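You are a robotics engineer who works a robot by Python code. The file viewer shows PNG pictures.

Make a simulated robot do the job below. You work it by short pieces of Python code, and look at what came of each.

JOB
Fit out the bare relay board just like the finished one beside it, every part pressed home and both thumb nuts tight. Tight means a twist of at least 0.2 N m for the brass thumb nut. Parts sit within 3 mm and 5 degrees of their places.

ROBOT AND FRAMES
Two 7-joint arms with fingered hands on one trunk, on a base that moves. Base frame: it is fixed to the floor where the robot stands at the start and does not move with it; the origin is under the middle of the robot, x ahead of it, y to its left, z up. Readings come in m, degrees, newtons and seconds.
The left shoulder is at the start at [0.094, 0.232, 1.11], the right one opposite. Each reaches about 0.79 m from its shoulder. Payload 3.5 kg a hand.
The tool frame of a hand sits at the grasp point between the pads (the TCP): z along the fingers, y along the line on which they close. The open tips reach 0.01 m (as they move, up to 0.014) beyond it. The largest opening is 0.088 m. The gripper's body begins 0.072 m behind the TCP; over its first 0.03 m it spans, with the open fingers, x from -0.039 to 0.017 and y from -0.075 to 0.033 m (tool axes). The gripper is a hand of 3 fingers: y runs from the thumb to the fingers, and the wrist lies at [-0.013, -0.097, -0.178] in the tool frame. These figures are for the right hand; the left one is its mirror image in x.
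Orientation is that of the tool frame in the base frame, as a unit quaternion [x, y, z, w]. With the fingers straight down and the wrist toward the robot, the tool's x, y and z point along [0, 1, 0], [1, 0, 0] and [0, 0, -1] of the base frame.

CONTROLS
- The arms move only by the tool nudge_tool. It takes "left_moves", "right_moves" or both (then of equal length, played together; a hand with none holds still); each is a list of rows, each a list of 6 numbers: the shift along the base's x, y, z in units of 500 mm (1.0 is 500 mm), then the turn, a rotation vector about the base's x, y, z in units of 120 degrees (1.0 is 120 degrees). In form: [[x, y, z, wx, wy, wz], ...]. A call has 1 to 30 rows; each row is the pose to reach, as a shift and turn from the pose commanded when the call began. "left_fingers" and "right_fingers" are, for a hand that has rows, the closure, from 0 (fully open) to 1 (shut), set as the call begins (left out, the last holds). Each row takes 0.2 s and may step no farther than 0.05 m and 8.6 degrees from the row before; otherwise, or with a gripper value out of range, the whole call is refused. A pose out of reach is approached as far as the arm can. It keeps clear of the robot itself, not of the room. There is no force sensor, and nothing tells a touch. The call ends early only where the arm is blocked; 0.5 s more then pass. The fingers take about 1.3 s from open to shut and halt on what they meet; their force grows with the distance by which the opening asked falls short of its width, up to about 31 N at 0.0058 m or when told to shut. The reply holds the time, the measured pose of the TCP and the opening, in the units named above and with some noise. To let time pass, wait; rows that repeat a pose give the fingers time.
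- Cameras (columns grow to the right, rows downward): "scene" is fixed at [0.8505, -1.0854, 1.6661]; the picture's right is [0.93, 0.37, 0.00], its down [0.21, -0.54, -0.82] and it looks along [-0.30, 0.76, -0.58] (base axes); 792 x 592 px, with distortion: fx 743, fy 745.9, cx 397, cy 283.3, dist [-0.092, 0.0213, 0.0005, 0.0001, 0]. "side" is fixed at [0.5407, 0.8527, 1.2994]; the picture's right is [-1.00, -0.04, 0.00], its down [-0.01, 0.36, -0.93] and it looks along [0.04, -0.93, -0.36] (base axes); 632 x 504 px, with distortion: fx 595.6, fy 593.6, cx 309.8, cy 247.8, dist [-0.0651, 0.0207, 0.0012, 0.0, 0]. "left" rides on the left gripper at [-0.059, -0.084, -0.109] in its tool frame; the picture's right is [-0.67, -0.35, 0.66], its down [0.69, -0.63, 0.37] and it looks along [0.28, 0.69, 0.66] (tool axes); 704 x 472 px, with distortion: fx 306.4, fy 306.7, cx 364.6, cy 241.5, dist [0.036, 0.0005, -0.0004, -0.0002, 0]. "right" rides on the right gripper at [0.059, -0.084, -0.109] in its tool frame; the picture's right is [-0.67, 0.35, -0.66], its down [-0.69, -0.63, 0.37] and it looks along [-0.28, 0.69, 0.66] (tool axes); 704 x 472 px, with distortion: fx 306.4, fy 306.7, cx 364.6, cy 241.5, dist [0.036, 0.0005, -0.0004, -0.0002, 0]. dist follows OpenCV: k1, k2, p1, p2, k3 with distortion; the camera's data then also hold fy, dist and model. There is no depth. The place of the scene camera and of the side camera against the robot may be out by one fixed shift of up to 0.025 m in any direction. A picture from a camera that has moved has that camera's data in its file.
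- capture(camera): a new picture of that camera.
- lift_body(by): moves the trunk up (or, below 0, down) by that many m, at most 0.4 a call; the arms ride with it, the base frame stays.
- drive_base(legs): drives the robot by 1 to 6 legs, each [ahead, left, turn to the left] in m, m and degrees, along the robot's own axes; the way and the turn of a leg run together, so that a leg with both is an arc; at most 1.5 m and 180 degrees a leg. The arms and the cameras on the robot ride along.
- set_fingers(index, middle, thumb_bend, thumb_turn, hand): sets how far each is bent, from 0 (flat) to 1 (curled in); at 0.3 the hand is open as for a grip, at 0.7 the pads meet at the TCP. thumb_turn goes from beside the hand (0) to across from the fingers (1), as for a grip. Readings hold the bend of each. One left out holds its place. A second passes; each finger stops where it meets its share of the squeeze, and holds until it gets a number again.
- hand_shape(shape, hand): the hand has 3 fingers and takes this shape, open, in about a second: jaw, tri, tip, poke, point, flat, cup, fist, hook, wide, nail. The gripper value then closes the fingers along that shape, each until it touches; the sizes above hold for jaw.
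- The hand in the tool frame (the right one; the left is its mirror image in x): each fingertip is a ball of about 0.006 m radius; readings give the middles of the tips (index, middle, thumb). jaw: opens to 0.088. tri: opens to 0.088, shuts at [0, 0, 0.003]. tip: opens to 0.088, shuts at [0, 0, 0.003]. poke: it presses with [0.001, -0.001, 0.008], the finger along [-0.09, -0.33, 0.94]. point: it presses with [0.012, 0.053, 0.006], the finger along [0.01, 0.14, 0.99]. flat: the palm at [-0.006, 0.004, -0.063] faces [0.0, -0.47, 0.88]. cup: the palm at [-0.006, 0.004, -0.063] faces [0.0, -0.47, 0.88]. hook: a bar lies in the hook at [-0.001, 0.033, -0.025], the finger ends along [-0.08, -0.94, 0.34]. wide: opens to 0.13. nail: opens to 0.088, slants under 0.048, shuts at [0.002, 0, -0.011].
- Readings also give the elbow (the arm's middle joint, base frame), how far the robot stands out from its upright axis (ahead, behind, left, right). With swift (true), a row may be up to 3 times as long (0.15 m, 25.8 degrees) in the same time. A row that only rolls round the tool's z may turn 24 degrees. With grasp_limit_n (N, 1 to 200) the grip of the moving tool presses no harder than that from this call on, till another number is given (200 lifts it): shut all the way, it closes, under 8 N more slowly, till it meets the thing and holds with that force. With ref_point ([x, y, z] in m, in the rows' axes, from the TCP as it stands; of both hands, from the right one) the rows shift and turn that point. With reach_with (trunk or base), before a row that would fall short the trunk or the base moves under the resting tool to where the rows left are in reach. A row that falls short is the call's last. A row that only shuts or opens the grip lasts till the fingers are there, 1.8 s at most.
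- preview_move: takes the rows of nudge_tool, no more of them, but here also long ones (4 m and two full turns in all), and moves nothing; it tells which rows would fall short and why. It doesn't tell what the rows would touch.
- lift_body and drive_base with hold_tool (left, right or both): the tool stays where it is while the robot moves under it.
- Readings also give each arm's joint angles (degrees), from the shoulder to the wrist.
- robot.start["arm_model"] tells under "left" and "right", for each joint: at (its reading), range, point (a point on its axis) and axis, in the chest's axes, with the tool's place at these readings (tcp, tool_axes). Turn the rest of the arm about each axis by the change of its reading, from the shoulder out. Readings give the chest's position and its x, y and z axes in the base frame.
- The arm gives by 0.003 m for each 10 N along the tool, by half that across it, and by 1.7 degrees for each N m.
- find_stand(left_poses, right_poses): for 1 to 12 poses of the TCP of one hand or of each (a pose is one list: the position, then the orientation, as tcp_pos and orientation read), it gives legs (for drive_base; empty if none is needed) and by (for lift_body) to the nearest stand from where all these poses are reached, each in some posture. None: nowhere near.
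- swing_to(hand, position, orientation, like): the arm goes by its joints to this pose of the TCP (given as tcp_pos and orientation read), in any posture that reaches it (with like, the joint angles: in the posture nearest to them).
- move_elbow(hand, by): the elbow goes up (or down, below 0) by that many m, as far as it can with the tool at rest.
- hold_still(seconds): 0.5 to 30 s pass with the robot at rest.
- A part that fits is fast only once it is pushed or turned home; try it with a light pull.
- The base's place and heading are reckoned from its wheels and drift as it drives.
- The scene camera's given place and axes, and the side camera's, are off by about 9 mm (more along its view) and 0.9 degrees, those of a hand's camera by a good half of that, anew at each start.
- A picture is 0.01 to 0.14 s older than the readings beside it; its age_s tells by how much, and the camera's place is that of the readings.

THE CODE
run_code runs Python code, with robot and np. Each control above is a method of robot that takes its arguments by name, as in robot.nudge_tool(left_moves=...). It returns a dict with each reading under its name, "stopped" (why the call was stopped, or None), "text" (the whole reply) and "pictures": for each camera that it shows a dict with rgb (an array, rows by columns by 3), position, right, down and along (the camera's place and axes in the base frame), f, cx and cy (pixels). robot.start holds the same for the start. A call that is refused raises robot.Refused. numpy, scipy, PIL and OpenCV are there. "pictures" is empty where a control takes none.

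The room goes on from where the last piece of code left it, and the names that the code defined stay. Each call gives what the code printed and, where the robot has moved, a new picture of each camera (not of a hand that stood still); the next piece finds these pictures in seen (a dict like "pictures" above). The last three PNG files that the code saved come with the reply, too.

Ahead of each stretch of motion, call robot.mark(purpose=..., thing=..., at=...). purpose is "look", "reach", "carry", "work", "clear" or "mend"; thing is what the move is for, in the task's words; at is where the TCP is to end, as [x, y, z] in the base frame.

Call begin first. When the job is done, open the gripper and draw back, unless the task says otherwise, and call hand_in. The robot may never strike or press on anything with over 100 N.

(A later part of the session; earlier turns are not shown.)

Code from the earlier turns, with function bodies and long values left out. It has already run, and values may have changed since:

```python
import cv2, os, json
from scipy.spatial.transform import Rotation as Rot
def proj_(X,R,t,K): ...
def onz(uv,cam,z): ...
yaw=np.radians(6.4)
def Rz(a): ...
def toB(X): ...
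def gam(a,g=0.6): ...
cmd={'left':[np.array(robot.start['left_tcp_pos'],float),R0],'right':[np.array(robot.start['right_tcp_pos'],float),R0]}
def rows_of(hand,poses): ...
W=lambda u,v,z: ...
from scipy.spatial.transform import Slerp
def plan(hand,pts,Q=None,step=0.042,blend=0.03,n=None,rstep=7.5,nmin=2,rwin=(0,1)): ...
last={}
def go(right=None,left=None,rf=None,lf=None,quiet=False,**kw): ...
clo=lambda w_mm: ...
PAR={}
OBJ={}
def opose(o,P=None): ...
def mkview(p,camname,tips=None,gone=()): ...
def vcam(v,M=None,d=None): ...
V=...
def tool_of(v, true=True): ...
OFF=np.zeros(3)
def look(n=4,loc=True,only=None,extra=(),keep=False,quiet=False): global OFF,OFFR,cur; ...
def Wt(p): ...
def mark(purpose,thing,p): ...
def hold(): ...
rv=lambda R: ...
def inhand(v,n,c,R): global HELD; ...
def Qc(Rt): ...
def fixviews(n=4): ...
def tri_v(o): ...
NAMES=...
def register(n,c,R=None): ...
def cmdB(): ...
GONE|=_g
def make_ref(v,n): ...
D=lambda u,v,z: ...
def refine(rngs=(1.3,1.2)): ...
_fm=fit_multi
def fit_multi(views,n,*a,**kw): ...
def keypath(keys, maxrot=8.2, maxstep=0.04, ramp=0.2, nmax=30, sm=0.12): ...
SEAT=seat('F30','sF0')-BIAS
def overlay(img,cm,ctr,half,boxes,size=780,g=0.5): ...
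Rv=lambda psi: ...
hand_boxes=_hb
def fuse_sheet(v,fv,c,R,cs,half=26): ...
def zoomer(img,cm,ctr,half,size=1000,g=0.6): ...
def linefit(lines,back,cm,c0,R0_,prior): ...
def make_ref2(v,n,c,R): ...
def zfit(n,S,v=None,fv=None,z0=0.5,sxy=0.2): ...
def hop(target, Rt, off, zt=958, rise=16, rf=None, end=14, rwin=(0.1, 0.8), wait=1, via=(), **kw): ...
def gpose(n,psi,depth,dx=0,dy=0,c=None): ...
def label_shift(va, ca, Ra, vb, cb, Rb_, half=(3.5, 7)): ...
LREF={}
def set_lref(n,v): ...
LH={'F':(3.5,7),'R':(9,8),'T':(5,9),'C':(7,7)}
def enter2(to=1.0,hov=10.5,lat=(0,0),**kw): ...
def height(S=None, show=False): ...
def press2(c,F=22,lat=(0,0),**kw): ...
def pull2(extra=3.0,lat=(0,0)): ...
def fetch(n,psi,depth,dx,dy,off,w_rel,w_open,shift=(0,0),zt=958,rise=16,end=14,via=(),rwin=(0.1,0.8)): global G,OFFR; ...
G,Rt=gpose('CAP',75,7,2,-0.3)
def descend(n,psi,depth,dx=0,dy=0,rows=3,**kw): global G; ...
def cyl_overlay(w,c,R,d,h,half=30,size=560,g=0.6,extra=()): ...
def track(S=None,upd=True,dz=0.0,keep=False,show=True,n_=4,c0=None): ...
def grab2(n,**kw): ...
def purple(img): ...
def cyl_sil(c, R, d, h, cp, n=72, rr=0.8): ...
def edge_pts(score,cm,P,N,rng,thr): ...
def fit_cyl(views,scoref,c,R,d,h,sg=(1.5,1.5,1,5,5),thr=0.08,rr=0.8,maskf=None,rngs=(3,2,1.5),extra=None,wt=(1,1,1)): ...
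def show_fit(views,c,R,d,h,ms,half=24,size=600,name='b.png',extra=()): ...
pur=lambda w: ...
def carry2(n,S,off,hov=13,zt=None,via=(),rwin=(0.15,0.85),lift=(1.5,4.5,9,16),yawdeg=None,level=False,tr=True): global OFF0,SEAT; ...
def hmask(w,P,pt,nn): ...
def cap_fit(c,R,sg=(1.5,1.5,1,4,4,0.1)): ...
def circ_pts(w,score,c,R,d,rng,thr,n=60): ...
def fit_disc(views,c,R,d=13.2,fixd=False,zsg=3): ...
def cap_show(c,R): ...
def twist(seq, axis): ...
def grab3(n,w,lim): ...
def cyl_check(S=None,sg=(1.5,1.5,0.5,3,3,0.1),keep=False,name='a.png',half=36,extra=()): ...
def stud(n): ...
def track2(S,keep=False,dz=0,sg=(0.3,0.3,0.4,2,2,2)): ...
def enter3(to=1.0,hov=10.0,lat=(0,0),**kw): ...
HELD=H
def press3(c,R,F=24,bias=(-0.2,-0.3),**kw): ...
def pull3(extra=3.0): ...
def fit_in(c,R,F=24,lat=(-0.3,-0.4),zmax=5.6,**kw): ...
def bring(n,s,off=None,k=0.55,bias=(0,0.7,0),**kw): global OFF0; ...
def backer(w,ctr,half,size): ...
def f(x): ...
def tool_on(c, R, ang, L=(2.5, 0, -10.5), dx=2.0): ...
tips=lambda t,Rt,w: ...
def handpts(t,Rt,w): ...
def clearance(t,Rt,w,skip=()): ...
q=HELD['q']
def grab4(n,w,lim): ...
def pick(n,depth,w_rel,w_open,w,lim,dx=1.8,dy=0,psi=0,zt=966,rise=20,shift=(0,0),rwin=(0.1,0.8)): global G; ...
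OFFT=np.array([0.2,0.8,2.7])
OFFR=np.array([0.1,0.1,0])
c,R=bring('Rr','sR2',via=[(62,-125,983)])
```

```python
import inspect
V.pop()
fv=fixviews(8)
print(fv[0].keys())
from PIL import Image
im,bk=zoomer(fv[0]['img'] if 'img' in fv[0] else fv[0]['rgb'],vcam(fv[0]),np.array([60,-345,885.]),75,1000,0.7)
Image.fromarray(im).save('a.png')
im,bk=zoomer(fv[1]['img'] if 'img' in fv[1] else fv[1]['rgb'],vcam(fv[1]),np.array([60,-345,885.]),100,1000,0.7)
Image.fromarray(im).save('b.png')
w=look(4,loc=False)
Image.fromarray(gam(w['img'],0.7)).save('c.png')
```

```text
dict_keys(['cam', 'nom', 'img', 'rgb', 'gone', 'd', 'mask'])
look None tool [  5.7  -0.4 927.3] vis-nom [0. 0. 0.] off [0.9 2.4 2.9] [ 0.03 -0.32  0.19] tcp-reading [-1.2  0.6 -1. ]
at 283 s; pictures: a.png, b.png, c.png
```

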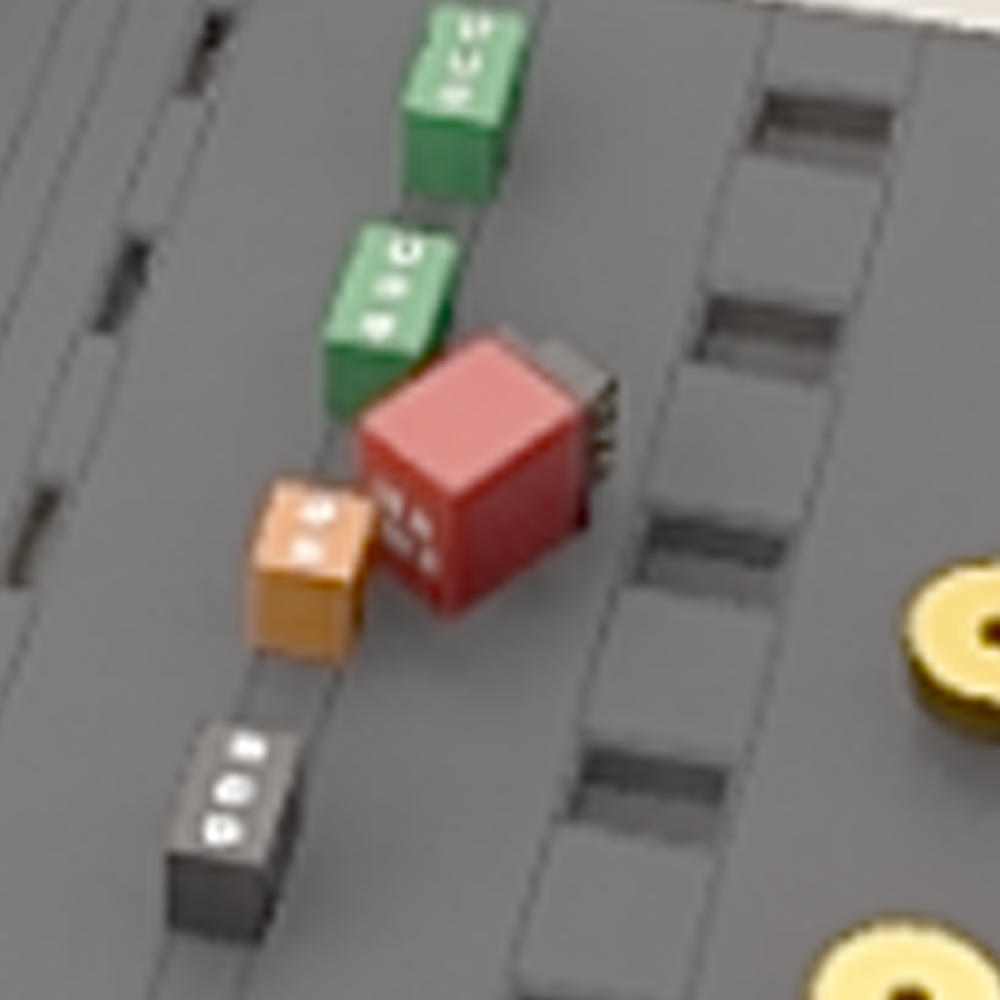

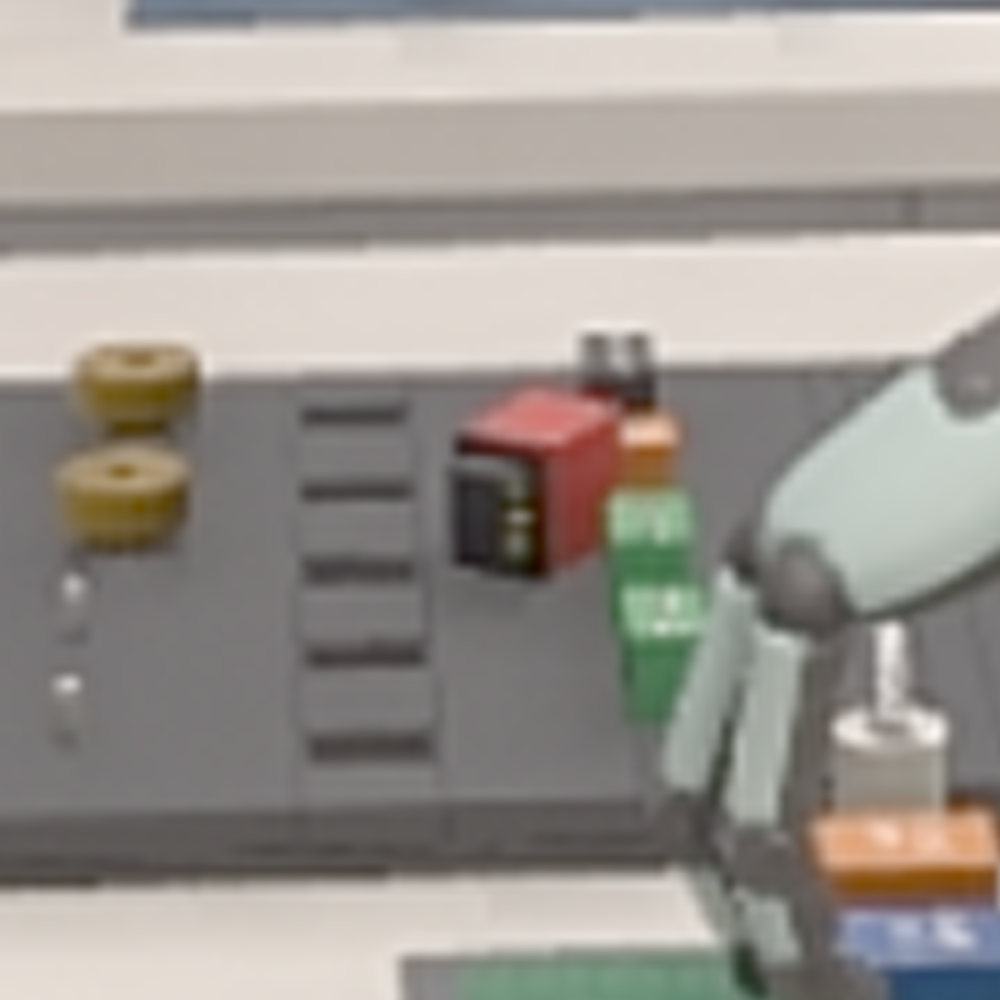

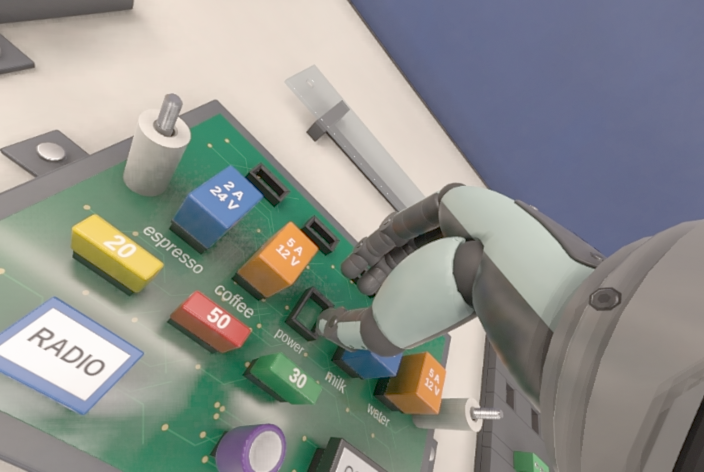

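```python
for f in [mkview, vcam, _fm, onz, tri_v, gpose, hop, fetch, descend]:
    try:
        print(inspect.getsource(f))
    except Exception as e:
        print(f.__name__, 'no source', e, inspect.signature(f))
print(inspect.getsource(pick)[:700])
print(OBJ['Rr'], opose(OBJ['Rr']))
print({k:round(v,2) for k,v in PAR.items() if not k.startswith(('F','C','RAD','S_','s'))})
```

```text
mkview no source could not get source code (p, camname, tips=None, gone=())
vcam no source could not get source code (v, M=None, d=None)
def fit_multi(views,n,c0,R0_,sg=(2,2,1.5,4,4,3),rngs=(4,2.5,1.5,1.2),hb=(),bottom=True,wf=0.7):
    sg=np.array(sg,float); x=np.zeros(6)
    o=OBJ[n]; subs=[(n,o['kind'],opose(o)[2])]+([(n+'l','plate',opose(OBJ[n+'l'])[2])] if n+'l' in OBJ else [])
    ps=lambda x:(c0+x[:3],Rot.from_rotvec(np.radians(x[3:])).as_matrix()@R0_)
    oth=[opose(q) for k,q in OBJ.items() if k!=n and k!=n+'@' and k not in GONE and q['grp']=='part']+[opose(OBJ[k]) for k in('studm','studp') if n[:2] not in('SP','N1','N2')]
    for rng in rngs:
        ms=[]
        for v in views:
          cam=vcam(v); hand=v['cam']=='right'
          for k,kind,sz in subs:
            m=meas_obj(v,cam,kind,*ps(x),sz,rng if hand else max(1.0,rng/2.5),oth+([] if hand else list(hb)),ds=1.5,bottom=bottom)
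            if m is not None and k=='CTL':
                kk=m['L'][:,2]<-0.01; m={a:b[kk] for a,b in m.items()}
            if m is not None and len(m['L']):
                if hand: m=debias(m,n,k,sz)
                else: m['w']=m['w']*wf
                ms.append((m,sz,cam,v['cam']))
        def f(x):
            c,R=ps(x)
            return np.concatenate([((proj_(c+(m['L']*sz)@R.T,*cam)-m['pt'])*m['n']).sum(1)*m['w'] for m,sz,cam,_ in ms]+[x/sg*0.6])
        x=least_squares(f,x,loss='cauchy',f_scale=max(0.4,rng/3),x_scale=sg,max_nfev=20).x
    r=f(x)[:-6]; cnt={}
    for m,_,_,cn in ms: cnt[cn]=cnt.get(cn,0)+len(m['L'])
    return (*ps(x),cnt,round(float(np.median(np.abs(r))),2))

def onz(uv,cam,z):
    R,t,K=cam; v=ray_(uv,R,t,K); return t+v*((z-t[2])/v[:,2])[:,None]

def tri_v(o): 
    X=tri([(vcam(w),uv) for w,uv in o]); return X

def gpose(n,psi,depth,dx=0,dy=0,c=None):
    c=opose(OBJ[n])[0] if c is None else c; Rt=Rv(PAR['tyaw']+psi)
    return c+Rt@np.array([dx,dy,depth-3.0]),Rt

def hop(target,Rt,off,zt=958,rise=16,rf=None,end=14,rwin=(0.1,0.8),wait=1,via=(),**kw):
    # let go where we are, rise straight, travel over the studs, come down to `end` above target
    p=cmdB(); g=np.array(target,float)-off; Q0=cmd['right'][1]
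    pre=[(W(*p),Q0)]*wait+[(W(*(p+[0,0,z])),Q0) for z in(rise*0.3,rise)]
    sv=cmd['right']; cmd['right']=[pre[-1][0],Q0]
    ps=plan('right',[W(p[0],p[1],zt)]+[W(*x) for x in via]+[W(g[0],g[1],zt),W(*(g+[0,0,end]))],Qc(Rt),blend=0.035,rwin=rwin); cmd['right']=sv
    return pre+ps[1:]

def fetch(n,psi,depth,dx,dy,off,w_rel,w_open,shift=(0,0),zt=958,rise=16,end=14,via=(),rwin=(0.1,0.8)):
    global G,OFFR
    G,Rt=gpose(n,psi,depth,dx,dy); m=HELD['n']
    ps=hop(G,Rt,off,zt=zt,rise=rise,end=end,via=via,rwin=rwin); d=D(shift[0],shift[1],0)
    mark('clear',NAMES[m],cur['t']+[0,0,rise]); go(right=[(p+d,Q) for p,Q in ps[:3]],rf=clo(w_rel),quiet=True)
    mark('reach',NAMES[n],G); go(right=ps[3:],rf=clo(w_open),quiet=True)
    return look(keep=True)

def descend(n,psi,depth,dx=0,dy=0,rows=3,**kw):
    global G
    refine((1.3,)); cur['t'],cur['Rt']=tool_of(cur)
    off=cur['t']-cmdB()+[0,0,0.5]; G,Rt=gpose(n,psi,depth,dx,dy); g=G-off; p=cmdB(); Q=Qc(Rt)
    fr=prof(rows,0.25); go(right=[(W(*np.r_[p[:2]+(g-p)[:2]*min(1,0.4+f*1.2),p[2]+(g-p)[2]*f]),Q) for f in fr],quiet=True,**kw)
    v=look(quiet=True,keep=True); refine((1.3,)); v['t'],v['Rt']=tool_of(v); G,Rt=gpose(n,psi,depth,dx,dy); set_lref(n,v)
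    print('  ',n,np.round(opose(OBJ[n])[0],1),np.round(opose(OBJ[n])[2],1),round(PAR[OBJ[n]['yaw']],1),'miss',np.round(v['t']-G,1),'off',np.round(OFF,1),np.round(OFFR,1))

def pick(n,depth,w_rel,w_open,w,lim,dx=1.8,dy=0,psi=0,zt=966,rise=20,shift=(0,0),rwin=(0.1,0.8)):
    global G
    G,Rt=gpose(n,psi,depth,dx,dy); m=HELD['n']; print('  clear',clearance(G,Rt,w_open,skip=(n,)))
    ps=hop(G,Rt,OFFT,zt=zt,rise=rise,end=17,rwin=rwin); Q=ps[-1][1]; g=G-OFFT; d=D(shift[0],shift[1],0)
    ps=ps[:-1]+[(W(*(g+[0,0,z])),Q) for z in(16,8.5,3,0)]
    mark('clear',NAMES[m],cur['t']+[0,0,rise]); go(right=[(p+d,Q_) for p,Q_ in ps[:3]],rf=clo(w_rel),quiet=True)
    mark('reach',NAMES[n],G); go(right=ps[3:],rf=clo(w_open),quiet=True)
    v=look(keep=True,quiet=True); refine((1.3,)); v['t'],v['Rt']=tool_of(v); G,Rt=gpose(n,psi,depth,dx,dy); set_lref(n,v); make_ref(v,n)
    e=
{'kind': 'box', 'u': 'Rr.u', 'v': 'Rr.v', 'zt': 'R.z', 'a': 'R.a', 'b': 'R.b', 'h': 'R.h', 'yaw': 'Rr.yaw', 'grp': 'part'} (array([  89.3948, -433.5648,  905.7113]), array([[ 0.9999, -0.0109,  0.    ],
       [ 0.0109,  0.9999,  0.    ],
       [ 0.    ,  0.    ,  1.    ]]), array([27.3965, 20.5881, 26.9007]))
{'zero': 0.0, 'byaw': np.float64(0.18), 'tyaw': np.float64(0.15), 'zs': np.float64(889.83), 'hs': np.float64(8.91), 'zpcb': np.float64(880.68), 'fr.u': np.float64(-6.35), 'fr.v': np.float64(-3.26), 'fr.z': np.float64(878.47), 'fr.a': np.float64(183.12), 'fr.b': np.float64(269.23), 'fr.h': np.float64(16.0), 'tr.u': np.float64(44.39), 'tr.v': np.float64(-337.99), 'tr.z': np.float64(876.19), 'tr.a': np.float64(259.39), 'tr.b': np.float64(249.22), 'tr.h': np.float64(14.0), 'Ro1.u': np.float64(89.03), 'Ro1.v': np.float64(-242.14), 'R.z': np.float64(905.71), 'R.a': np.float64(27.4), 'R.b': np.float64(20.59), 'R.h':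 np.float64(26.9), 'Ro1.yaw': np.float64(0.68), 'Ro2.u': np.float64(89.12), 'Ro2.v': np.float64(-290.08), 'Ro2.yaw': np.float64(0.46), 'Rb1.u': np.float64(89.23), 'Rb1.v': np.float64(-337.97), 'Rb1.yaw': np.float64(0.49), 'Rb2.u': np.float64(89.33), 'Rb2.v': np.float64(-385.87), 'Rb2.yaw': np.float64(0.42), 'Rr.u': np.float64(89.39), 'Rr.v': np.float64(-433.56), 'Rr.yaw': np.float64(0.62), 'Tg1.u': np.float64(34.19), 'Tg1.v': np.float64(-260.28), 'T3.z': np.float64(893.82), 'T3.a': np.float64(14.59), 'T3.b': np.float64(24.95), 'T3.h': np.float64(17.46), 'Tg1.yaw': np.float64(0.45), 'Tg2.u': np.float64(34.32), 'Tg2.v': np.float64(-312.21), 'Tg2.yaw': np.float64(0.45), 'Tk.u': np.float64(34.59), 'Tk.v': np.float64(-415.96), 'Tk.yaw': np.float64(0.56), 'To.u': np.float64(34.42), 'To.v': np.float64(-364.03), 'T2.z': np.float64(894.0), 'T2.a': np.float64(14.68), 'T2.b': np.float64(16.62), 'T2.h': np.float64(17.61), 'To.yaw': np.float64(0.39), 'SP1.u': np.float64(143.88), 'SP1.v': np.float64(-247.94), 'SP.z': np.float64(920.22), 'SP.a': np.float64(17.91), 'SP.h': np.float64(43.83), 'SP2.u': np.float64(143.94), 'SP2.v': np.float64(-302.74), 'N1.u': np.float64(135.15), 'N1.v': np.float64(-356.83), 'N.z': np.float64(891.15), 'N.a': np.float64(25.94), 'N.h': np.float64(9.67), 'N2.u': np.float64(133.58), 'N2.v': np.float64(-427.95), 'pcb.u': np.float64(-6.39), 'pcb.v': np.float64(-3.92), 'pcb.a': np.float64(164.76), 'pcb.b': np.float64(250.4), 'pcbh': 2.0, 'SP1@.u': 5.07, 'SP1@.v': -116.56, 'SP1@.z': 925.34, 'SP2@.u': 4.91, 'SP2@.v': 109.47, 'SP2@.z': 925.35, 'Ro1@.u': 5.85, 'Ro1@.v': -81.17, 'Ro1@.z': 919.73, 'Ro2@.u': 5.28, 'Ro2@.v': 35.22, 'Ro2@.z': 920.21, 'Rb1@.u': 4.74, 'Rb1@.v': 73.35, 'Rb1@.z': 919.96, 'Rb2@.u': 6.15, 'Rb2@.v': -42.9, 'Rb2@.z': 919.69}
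at 283 s; pictures: none, as the robot has not moved
```

```python
b0=backer(fv[0],np.array([60,-345,885.]),75,1000); b1=backer(fv[1],np.array([60,-345,885.]),100,1000)
P=onz(np.array([b0(p) for p in [(358,428),(494,331),(590,405),(455,498)]]),vcam(fv[0]),876.2+27.4); print(P.round(1))
print(np.linalg.norm(P-np.roll(P,1,0),axis=1))
P1=onz(np.array([b1(p) for p in [(455,432),(545,445),(622,400),(535,388)]]),vcam(fv[1]),876.2+27.4); print(P1.round(1))
zr=(P[0]+P[3]-P[1]-P[2]); zr/=np.linalg.norm(zr); ur=np.array([0,0,1.]); R=np.c_[ur,np.cross(zr,ur),zr]
c=(P[0]+P[3])/2-[0,0,13.7]
c,R,cnt,e=fit_multi(fv,'Rr',c,R,sg=(3,3,0.5,1,1,5),rngs=(4,3,2,1.5)); print(c,R.round(3),cnt,e)
sz=opose(OBJ['Rr'])[2]
bx=[(c,R,sz,(255,255,0))]+[(*opose(OBJ[k]),(0,255,255)) for k in('Tg1','Tg2','To','Tk')]
Image.fromarray(np.hstack([overlay(w['rgb'],vcam(w),np.array([50,-340,885.]),h,bx,size=800,g=0.7)[1] for w,h in zip(fv,(70,70))])).save('a.png')
cF,RF=c.copy(),R.copy()
```

```text
[[  37.4 -351.4  903.6]
 [  52.6 -326.8  903.6]
 [  69.7 -338.4  903.6]
 [  54.3 -361.8  903.6]]
[19.8378 28.9403 20.6156 27.9393]
[[  70.1 -338.4  903.6]
 [  53.  -329.1  903.6]
 [  36.8 -355.8  903.6]
 [  53.6 -364.8  903.6]]
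[  45.4979 -355.4414  890.0369] [[-0.007 -0.823 -0.568]
 [-0.002  0.568 -0.823]
 [ 1.    -0.005 -0.006]] {'scene': 65, 'side': 35} 0.16
at 283 s; pictures: a.png
```

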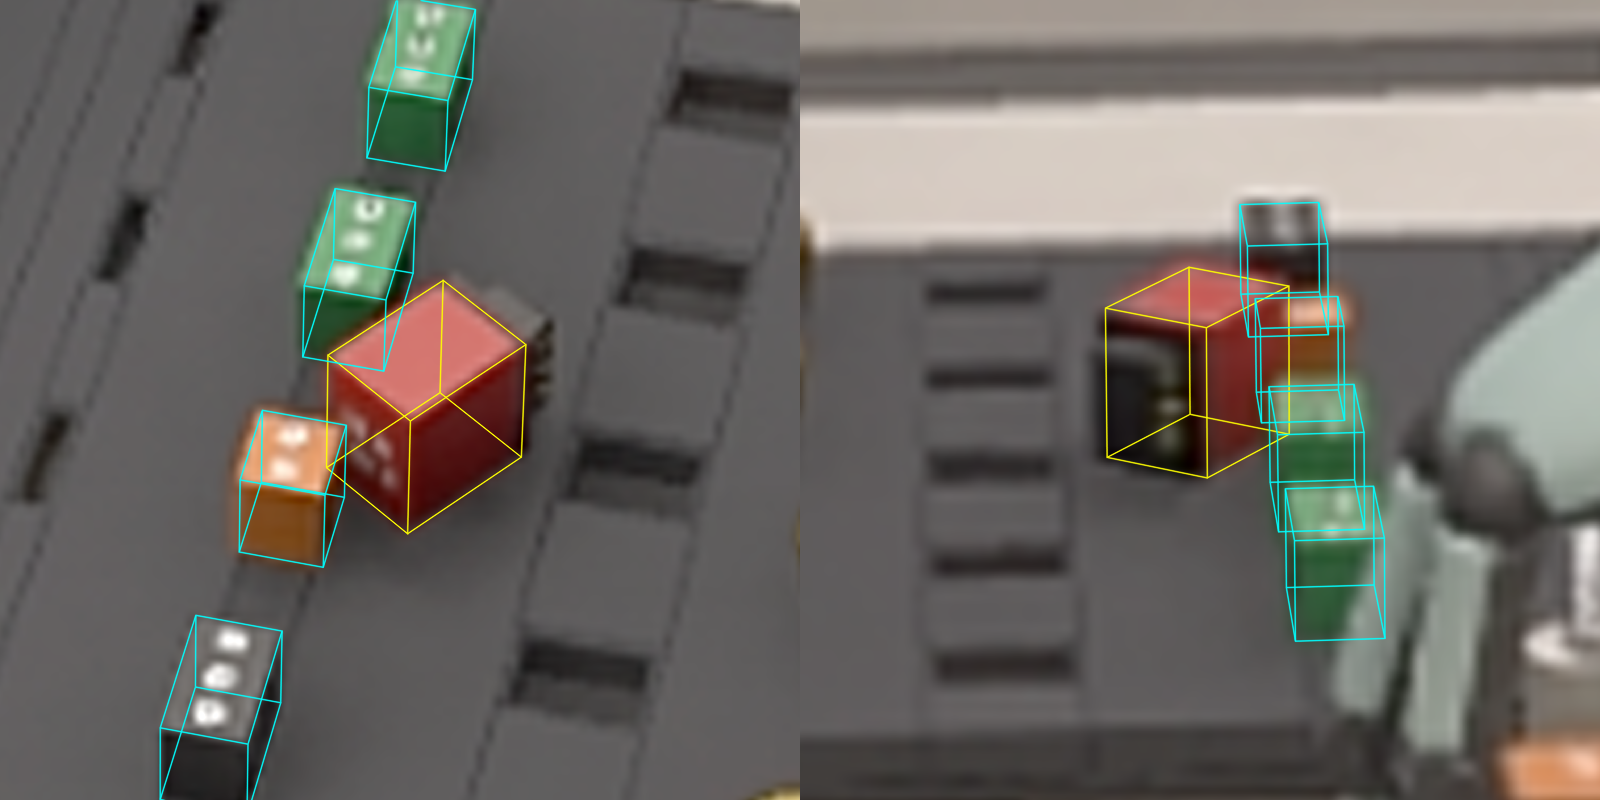

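```python
def rect(w,c,R,hu=16,hv=12,s=12,img=None):
    a,b=np.meshgrid(np.arange(hu,-hu,-1/s),np.arange(hv,-hv,-1/s),indexing='ij')
    P=c+a.reshape(-1,1)*R[:,0]+b.reshape(-1,1)*R[:,1]; uv=proj_(P,*vcam(w)).reshape(a.shape+(2,)).astype(np.float32)
    return cv2.remap(gam(w['rgb'] if img is None else img,0.7),uv[...,0],uv[...,1],cv2.INTER_CUBIC)
f16=fixviews(16)
c0,R0_=opose(OBJ['Rr'])[:2]
ims=[rect(f16[0],cF,RF),rect(V[0],c0,R0_),rect(LREF['Rr'][0],c0,R0_)]
ims+= [cv2.GaussianBlur(ims[2],(0,0),14)]
Image.fromarray(np.hstack(ims)).save('a.png')
def tool_on2(c,R,ang,L=(3.5,0,-10.5),dx=2.0,sg=-1,dy=0):
    a=np.radians(ang); zt=-(np.cos(a)*R[:,2]+np.sin(a)*R[:,0]); yt=sg*R[:,1]; Rt=np.c_[np.cross(yt,zt),yt,zt]
    return c+R@np.array(L,float)+Rt@[dx,dy,-3.0],Rt
for ang in(35,40,45,50):
    t,Rt=tool_on2(cF,RF,ang); print(ang,t.round(1),clearance(t,Rt,31),clearance(t-20*Rt[:,2],Rt,31))
print(last['right_joints'] if 'right_joints' in last else last.keys())
print([(j['range'],j['at']) for j in robot.start['arm_model']['right']['joints']] if 'joints' in robot.start['arm_model']['right'] else robot.start['arm_model']['right'])
```

```text
35 [  50.7 -347.9  897. ] [(3.8, 'Tg2'), (5.7, 'tray'), (10.6, 'To')] [(9.5, 'To'), (17.1, 'tray'), (18.0, 'Tk')]
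40 [  50.8 -347.7  897.1] [(3.7, 'Tg2'), (6.1, 'tray'), (11.7, 'To')] [(11.1, 'To'), (18.9, 'tray'), (20.5, 'Tg2')]
45 [  51.  -347.4  897.1] [(3.5, 'Tg2'), (6.5, 'tray'), (12.7, 'To')] [(12.7, 'To'), (20.3, 'Tg2'), (20.6, 'tray')]
50 [  51.2 -347.1  897.2] [(3.3, 'Tg2'), (7.0, 'tray'), (13.6, 'To')] [(13.9, 'To'), (20.0, 'Tg2'), (22.2, 'tray')]
dict_keys(['stopped', 'text', 'time_s', 'left_tcp_pos', 'left_orientation', 'left_grip_width', 'left_shape', 'left_bend', 'left_fingertips', 'left_joint angles', 'left_elbow', 'right_tcp_pos', 'right_orientation', 'right_grip_width', 'right_shape', 'right_bend', 'right_fingertips', 'right_joint angles', 'right_elbow', "right joints allow a turn about the tool's z of", 'trunk travel left (down, up)', 'robot x, y, heading', 'stands out', 'chest position', 'chest axes', 'pictures'])
{'at': [60.14, 146.64, -30.74, 105.2, 161.21, -80.99, 24.71], 'range': [[-66.0, 170.0], [-23.0, 147.0], [-147.0, 147.0], [2.0, 144.0], [-164.0, 164.0], [-164.0, 164.0], [-172.0, 172.0]], 'point': [[0.0366, -0.1715, 0.0009], [0.0538, -0.2359, 0.0106], [0.0039, -0.294, 0.0585], [-0.0905, -0.4339, 0.1881], [-0.019, -0.4505, 0.2499], [0.1534, -0.4454, 0.3397], [0.1949, -0.4454, 0.3037]], 'axis': [[-0.0011, -0.9549, 0.2968], [-0.4955, -0.2573, -0.8296], [-0.5528, -0.6433, 0.5297], [-0.3226, 0.7513, 0.5758], [0.8864, 0.0264, 0.4621], [0.6152, -0.7866, -0.0528], [0.756, -0.0007, -0.6546]], 'slides': [False, False, False, False, False, False, False], 'tcp': [0.2854, -0.4329, 0.1862], 'tool_axes': [[-0.0002, 1.0, -0.0013], [0.9778, 0.0004, 0.2098], [0.2098, -0.0012, -0.9778]]}
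at 283 s; pictures: a.png
```

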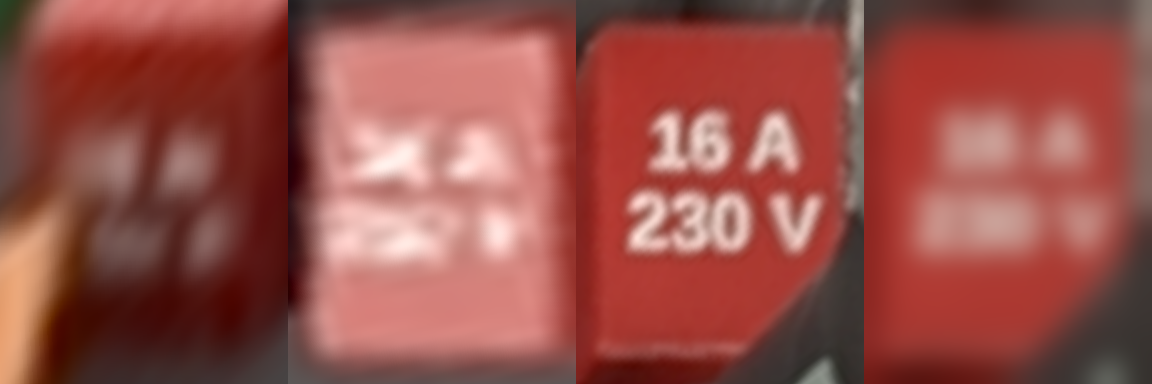

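```python
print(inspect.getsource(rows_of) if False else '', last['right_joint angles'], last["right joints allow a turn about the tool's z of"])
def prev(poses):
    r=robot.preview_move(right_moves=rows_of('right',poses)); return r['text'] if isinstance(r,dict) else r
def Qn(Rt): return Rot.from_matrix(Rz(yaw)@Rt)
for ang in(40,45):
  tG,RG=tool_on2(cF,RF,ang)
  for hd in(55,35,75):
    Ru=Rz(np.radians(hd)); cu=np.array([60,-338,876.2+38.3]); tU,RU=tool_on2(cu,Ru,ang)
    Rm=Slerp([0,1],Rot.from_matrix([RG,RU]))(0.5).as_matrix()
    ps=[(W(5,-1,975),cmd['right'][1]),(W(*(tG-RG[:,2]*40+[0,0,20])),Qn(RG)),(W(*tG),Qn(RG)),(W(*(tG+[0,0,25])),Qn(RG)),(W(*(tG+[0,0,35])),Qn(Rm)),(W(*(tU+[0,0,15])),Qn(RU)),(W(*tU),Qn(RU))]
    print(ang,hd,clearance(tU,RU,31),prev(ps)[:600])
```

```text
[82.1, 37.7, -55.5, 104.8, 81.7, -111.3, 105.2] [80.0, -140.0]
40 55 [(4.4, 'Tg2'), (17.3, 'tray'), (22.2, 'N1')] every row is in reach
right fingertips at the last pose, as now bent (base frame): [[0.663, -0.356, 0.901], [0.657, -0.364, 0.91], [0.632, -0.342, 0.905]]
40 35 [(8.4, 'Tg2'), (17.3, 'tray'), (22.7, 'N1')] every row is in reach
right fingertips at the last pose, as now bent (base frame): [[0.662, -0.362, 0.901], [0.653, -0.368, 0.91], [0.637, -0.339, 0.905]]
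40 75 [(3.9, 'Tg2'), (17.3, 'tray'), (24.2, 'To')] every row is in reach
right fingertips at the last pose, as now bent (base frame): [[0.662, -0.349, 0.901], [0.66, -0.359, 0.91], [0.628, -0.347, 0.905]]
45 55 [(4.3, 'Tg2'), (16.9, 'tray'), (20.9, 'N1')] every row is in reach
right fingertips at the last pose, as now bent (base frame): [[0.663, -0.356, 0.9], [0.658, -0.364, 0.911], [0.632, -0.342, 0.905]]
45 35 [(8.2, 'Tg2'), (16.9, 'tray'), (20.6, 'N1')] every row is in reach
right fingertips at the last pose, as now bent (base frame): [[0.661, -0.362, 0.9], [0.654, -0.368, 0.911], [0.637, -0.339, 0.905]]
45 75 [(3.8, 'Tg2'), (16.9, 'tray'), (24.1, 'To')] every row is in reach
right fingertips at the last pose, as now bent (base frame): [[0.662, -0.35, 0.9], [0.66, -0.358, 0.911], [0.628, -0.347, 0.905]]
at 283 s; pictures: scene, side
```

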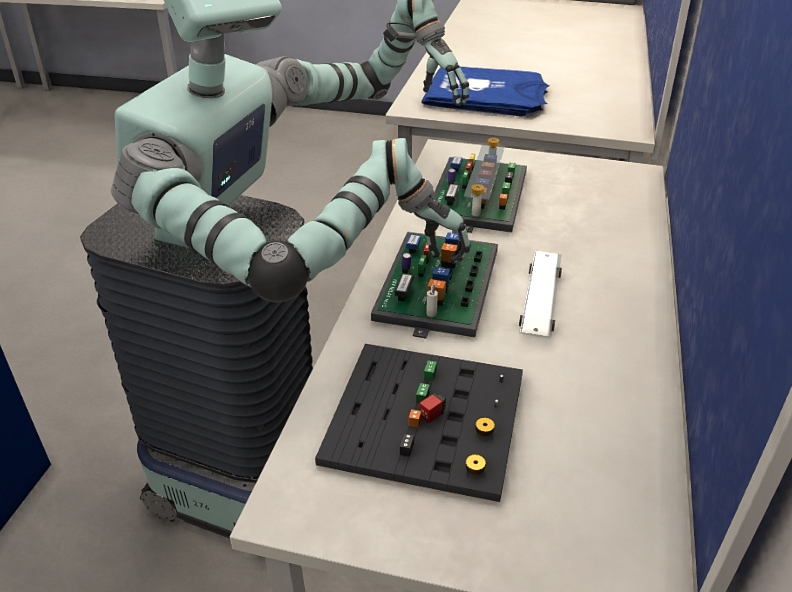

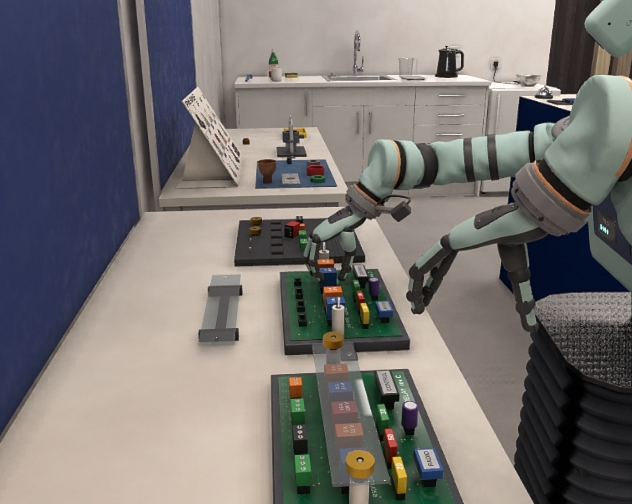

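```python
ANG=42
tG,RG=tool_on2(cF,RF,ANG)
pre=tG-RG[:,2]*12+[0,0,20]
Q0=cmd['right'][1]; p=cmdB()
ps=[(W(*(p+[0,0,z])),Q0) for z in(6,20)]
sv=cmd['right']; cmd['right']=[ps[-1][0],Q0]
ps+=plan('right',[W(p[0],p[1],975),W(pre[0]-10,pre[1]-15,975),W(*(pre-OFFT))],Qn(RG),blend=0.04,rwin=(0.25,0.9))[1:]; cmd['right']=sv
print(len(ps),min(clearance(toB(a)[0]*1000+OFFT,Rz(yaw).T@b.as_matrix(),32)[0] for a,b in ps[2:]))
mark('mend','red relay',tG)
go(right=ps,rf=clo(32)); print(last['right_elbow'],last['right_joint angles'])
v=look(extra=[(cF,RF,sz+[2,2,12])])
fv=fixviews(6)
c,R,cnt,e=fit_multi([v]+fv,'Rr',cF,RF,hb=hand_boxes(v),sg=(1.5,1.5,0.5,1,1,3),rngs=(3,2,1.5)); print(c,(c-cF).round(1),np.degrees(Rot.from_matrix(R@RF.T).as_rotvec()).round(1),cnt,e)
bx=[(c,R,sz,(255,255,0))]+[(*opose(OBJ[k]),(0,255,255)) for k in('Tg1','Tg2','To','Tk')]
Image.fromarray(np.hstack([overlay(w['rgb'],vcam(w),np.array([50,-340,890.]),45,bx,size=600,g=0.7)[1] for w in [v]+fv])).save('a.png')
```

```text
18 (24.1, 'To')
t=287.4 stop None cmdB [  45.6 -355.7  922.4] err [-0.2  0.1  1.9] rot [-0.19 -0.04  0.07] w 0.0303
[0.1965, -0.5006, 0.9804] [33.2, 65.2, -7.7, 91.3, 83.3, -52.6, 72.6]
look (313, 0.17) tool [  46.  -355.3  925.2] vis-nom [ 0.8  1.  -0.1] off [0.4 0.4 2.8] [-0.13  0.11 -0.02] tcp-reading [-0.7 -0.3 -0.9]
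[  46.0466 -356.0888  889.716 ] [ 0.5 -0.6 -0.3] [-0.9  0.1  0.2] {'right': 85, 'side': 35} 0.09
at 287 s; pictures: scene, right, side, a.png
```

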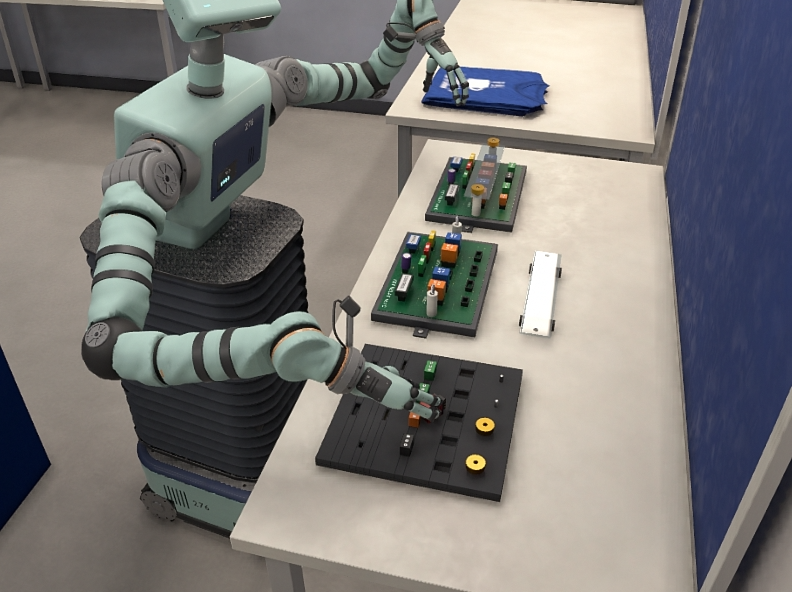

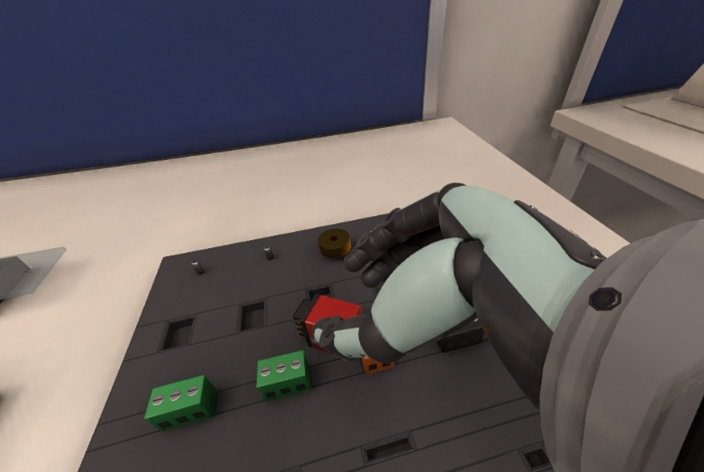

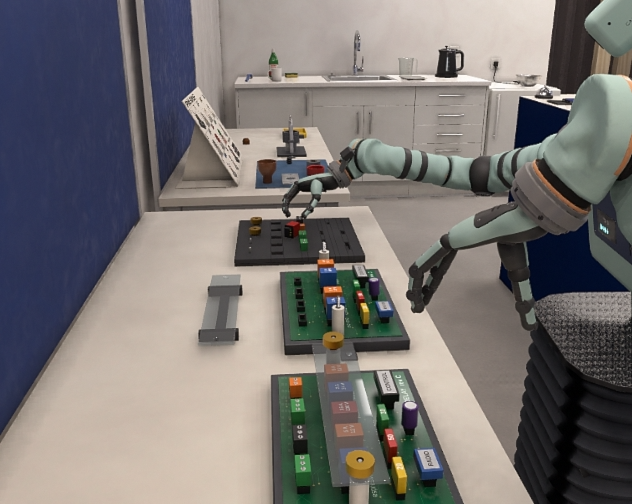

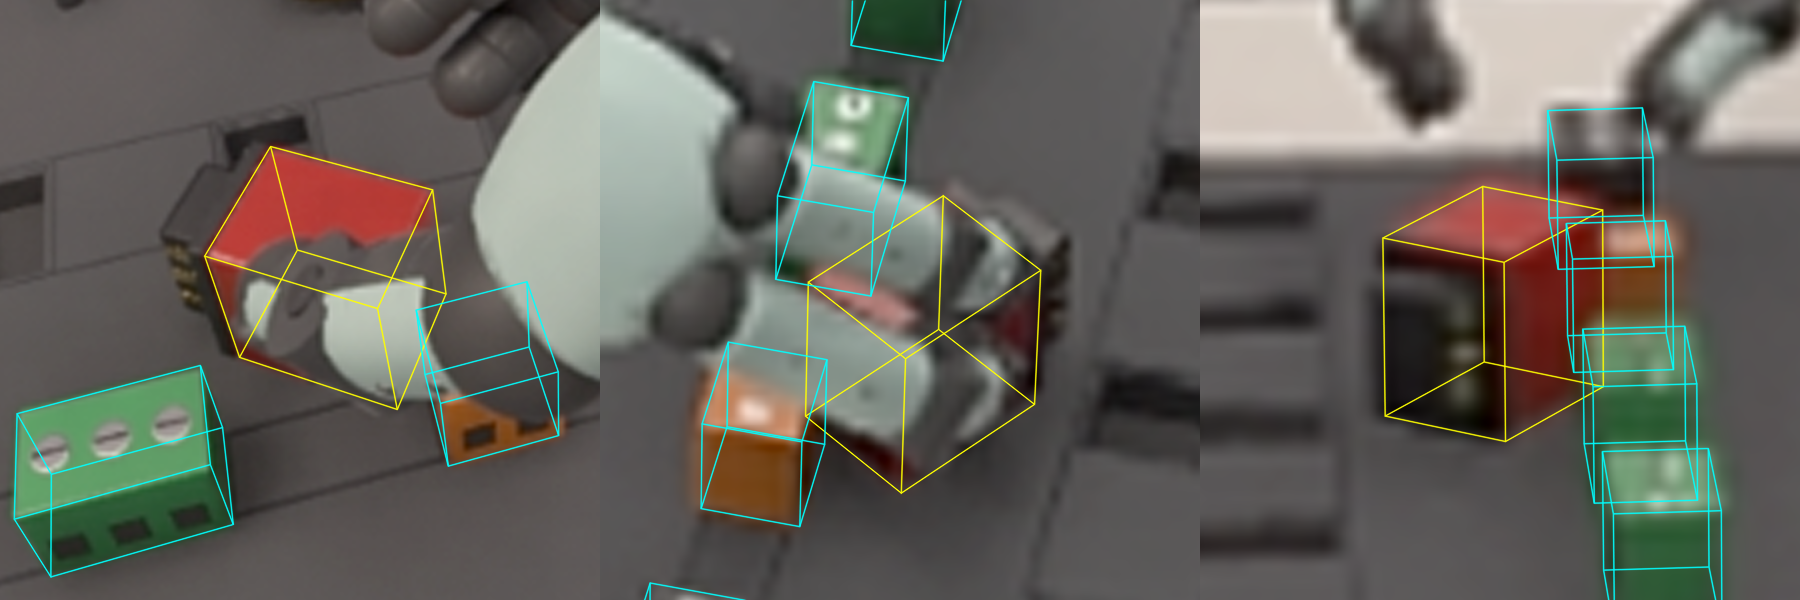

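```python
cF=c.copy(); cF[2]=889.9; zr=R[:,2]*[1,1,0]; zr/=np.linalg.norm(zr); RF=np.c_[[0,0,1.],np.cross(zr,[0,0,1.]),zr]
tG,RG=tool_on2(cF,RF,ANG,L=(3.0,0,-11.0)); print(clearance(tG,RG,31))
mark('mend','red relay',tG)
go(right=plan('right',[Wt(tG+[0,0,12]),Wt(tG)],Qc(RG),blend=0.008,n=5))
v=look(extra=[(cF,RF,sz+[2,2,12])]); print('miss',np.round(v['t']-tG,1))
fv=fixviews(6)
c,R,cnt,e=fit_multi([v]+fv,'Rr',cF,RF,hb=hand_boxes(v),sg=(1.5,1.5,0.5,1,1,3),rngs=(3,2,1.5)); print(c,(c-cF).round(1),np.degrees(Rot.from_matrix(R@RF.T).as_rotvec()).round(1),cnt,e)
assert np.abs(v['t']-tG).max()<1.8 and np.abs(c-cF).max()<1.5
go(right=hold(),rf=clo(15),grasp_limit_n=20); print(np.round(np.array(last['right_fingertips'])*1000,1))
def fitshow(n,c0,R0_,sg=(2,2,2,3,3,3),half=40):
    sz=opose(OBJ[n])[2]; v=look(extra=[(c0,R0_,sz+[2,2,12])],quiet=True); fv=fixviews(6)
    c,R,cnt,e=fit_multi([v]+fv,n,c0,R0_,hb=hand_boxes(v),sg=sg,rngs=(3,2,1.5)); print('tool',v['t'].round(1),'off',OFF.round(1),OFFR.round(1),'| c',c.round(1),'moved',(c-c0).round(1),np.degrees(Rot.from_matrix(R@R0_.T).as_rotvec()).round(1),cnt,e)
    Image.fromarray(np.hstack([overlay(w['rgb'],vcam(w),c-R[:,2]*sz[2]/2,half,[(c,R,sz,(255,255,0))],size=600,g=0.7)[1] for w in [v]+fv])).save('a.png')
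    inhand(v,n,c,R); return c,R
c,R=fitshow('Rr',cF,RF)
```

```text
[(3.8, 'Tg2'), (5.5, 'tray'), (11.4, 'To')]
t=288.8 stop None cmdB [  51.3 -348.1  893.6] err [-0.2  1.4  3.3] rot [ 0.01 -0.26 -0.03] w 0.0304
look (330, 0.18) tool [  51.2 -347.5  896.5] vis-nom [ 1.1 -0.3  0.5] off [-0.2  0.6  3. ] [-0.   -0.08  0.05] tcp-reading [0.  0.8 0.4]
miss [-0.6  0.2  0.1]
[  46.1702 -356.6223  889.9357] [ 0.1 -0.5  0. ] [-0.7  0.3  0.8] {'right': 100, 'scene': 11, 'side': 32} 0.09
t=290.1 stop None cmdB [  51.3 -348.1  893.6] err [-0.2  1.5  3.4] rot [-0.11 -0.38 -0.27] w 0.0175
[[  4.5  13.1   3.6]
 [-10.   14.4   1.7]
 [ -0.5 -13.6   1.3]]
tool [  51.3 -347.5  896.5] off [-0.1  0.7  2.9] [ 0.  -0.1  0. ] | c [  45.4 -357.2  889.8] moved [-0.7 -1.1 -0.1] [-0.2 -1.2  2. ] {'right': 69, 'scene': 7, 'side': 28} 0.06
at 290 s; pictures: scene, right, side, a.png
```

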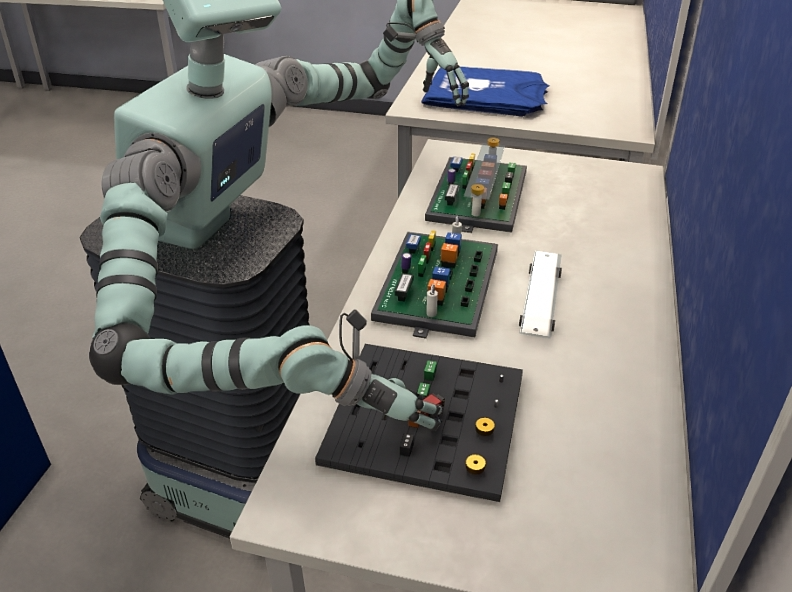

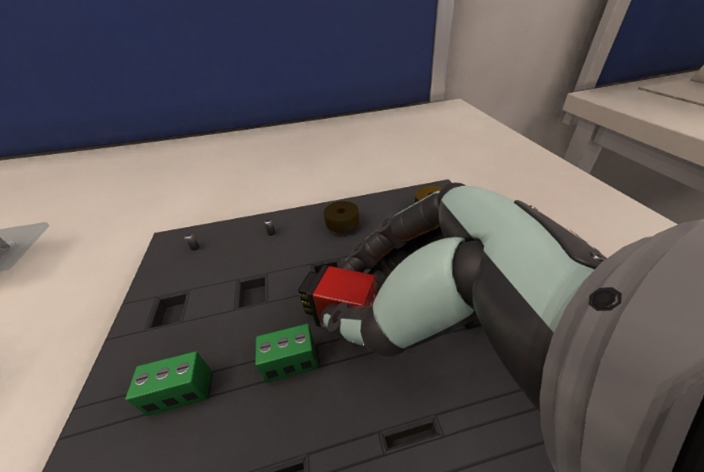

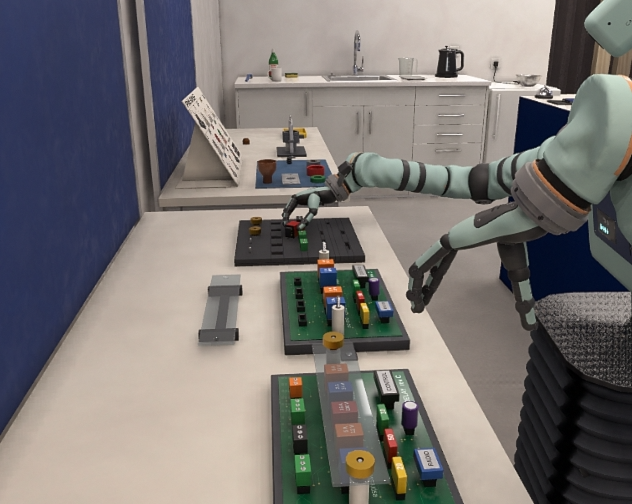

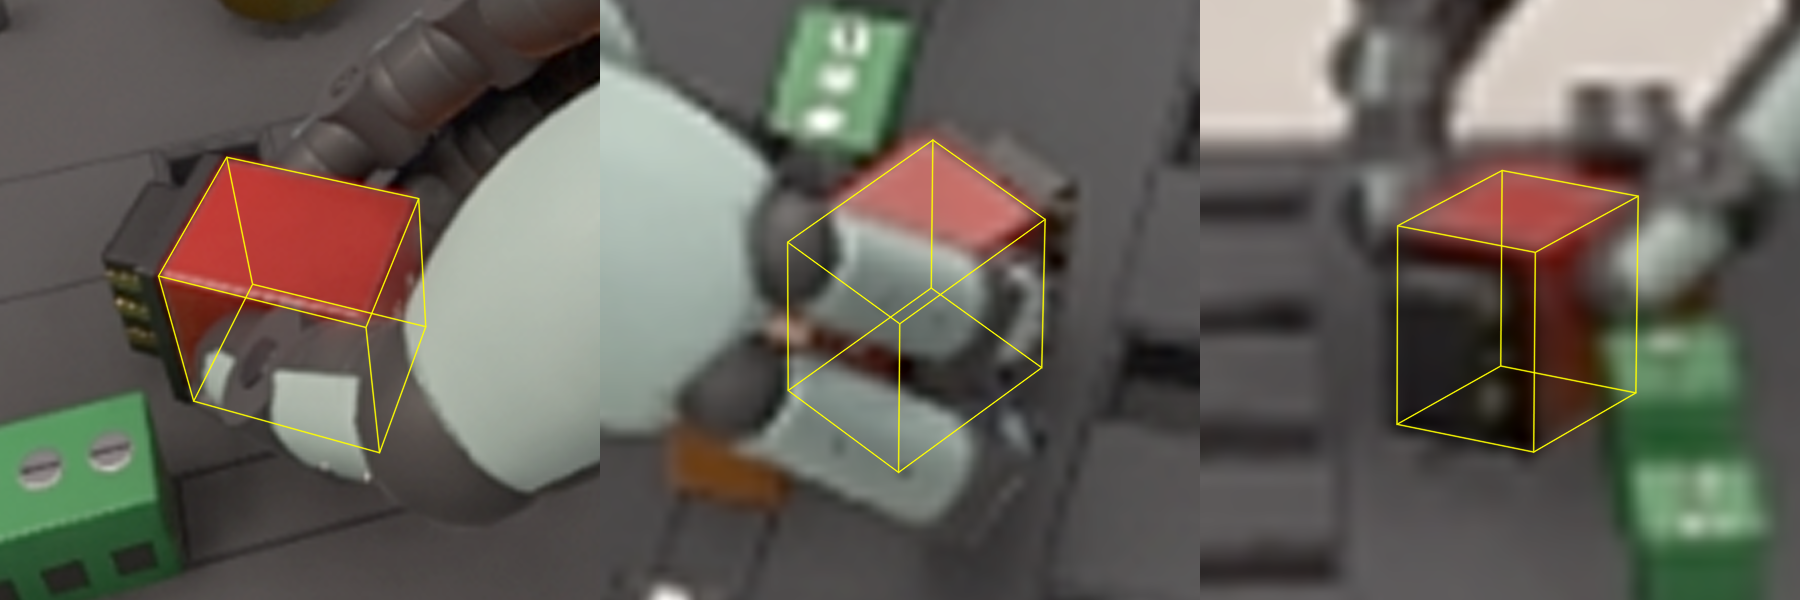

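```python
cu=np.array([61,-341,876.2+38.3]); Ru=Rz(np.radians(42))
RU=Ru@HELD['R'].T; tU=cu-RU@HELD['c']; print(tU,clearance(tU,RU,31))
t0=cur['t']; R0t=cur['Rt']; sl=Slerp([0,1],Rot.from_matrix([R0t,RU]))
keys=[(Wt(t0+[2,2,9]),Qc(R0t)),(Wt(t0+[3,3,22]),Qc(sl(0.12).as_matrix())),(Wt((t0+tU)/2*[1,1,0]+[0,0,923]),Qc(sl(0.5).as_matrix())),(Wt(tU+[0,0,12]),Qc(sl(0.9).as_matrix())),(Wt(tU+[0,0,6]),Qc(RU))]
ps=keypath(keys,maxrot=7.5,sm=0.08); print(len(ps))
cs=np.array([[a*13.7,b*10.3,z] for a in(-1,1) for b in(-1,1) for z in(0,-27)]+[[a*10.5,b*7,-38.3] for a in(-1,1) for b in(-1,1)])
for a,b in ps:
    t=toB(a)[0]*1000+OFF; Rt=Rz(yaw).T@b.as_matrix(); P=t+(HELD['c']+cs@HELD['R'].T)@Rt.T
    print(t.round(0),round(P[:,2].min(),1),clearance(t,Rt,18)[0],end=' | ')
mark('mend','red relay',tU)
go(right=ps); print(last['right_elbow'],last['right_joint angles'])
c,R=fitshow('Rr',cu+[0,0,6],Ru); print(rv(R@Ru.T).round(1))
```

```text
[  65.8512 -336.4867  903.1442] [(5.5, 'Tg2'), (16.1, 'tray'), (20.3, 'N1')]
16
[  52. -347.  899.] 878.1 (7.1, 'Tg2') | [  53. -346.  904.] 883.8 (8.8, 'Tg2') | [  54. -345.  912.] 890.7 (14.2, 'Tg2') | [  55. -344.  918.] 895.1 (19.3, 'Tg2') | [  55. -344.  920.] 894.4 (20.4, 'Tg2') | [  56. -343.  921.] 893.0 (21.1, 'Tg2') | [  57. -343.  922.] 892.1 (21.9, 'Tg2') | [  58. -342.  922.] 891.6 (22.7, 'Tg2') | [  59. -341.  922.] 890.4 (22.4, 'Tg2') | [  61. -340.  921.] 888.5 (21.1, 'Tg2') | [  62. -339.  919.] 887.1 (19.9, 'Tg2') | [  64. -338.  918.] 886.2 (18.8, 'Tg2') | [  65. -337.  916.] 885.7 (18.0, 'Tg2') | [  66. -337.  913.] 884.6 (16.1, 'Tg2') | [  66. -336.  910.] 882.8 (13.7, 'Tg2') | [  66. -336.  909.] 882.2 (12.9, 'Tg2') | t=294.8 stop None cmdB [  65.9 -337.1  906.2] err [-1.9  2.   2.3] rot [-0.06 -0.09  0.25] w 0.0169
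[0.3793, -0.3166, 1.0493] [83.6, 37.0, -56.5, 51.1, 74.2, -139.2, 100.3]
tool [  64.9 -335.9  909.9] off [-1.1  1.2  3.7] [-0.3 -0.1  0.1] | c [  59.3 -339.2  920.6] moved [-1.7  1.8  0.1] [-0.3 -0.8 -2.3] {'right': 67, 'scene': 62, 'side': 19} 0.12
[-0.3 -0.8 -2.3]
at 295 s; pictures: scene, right, side, a.png
```

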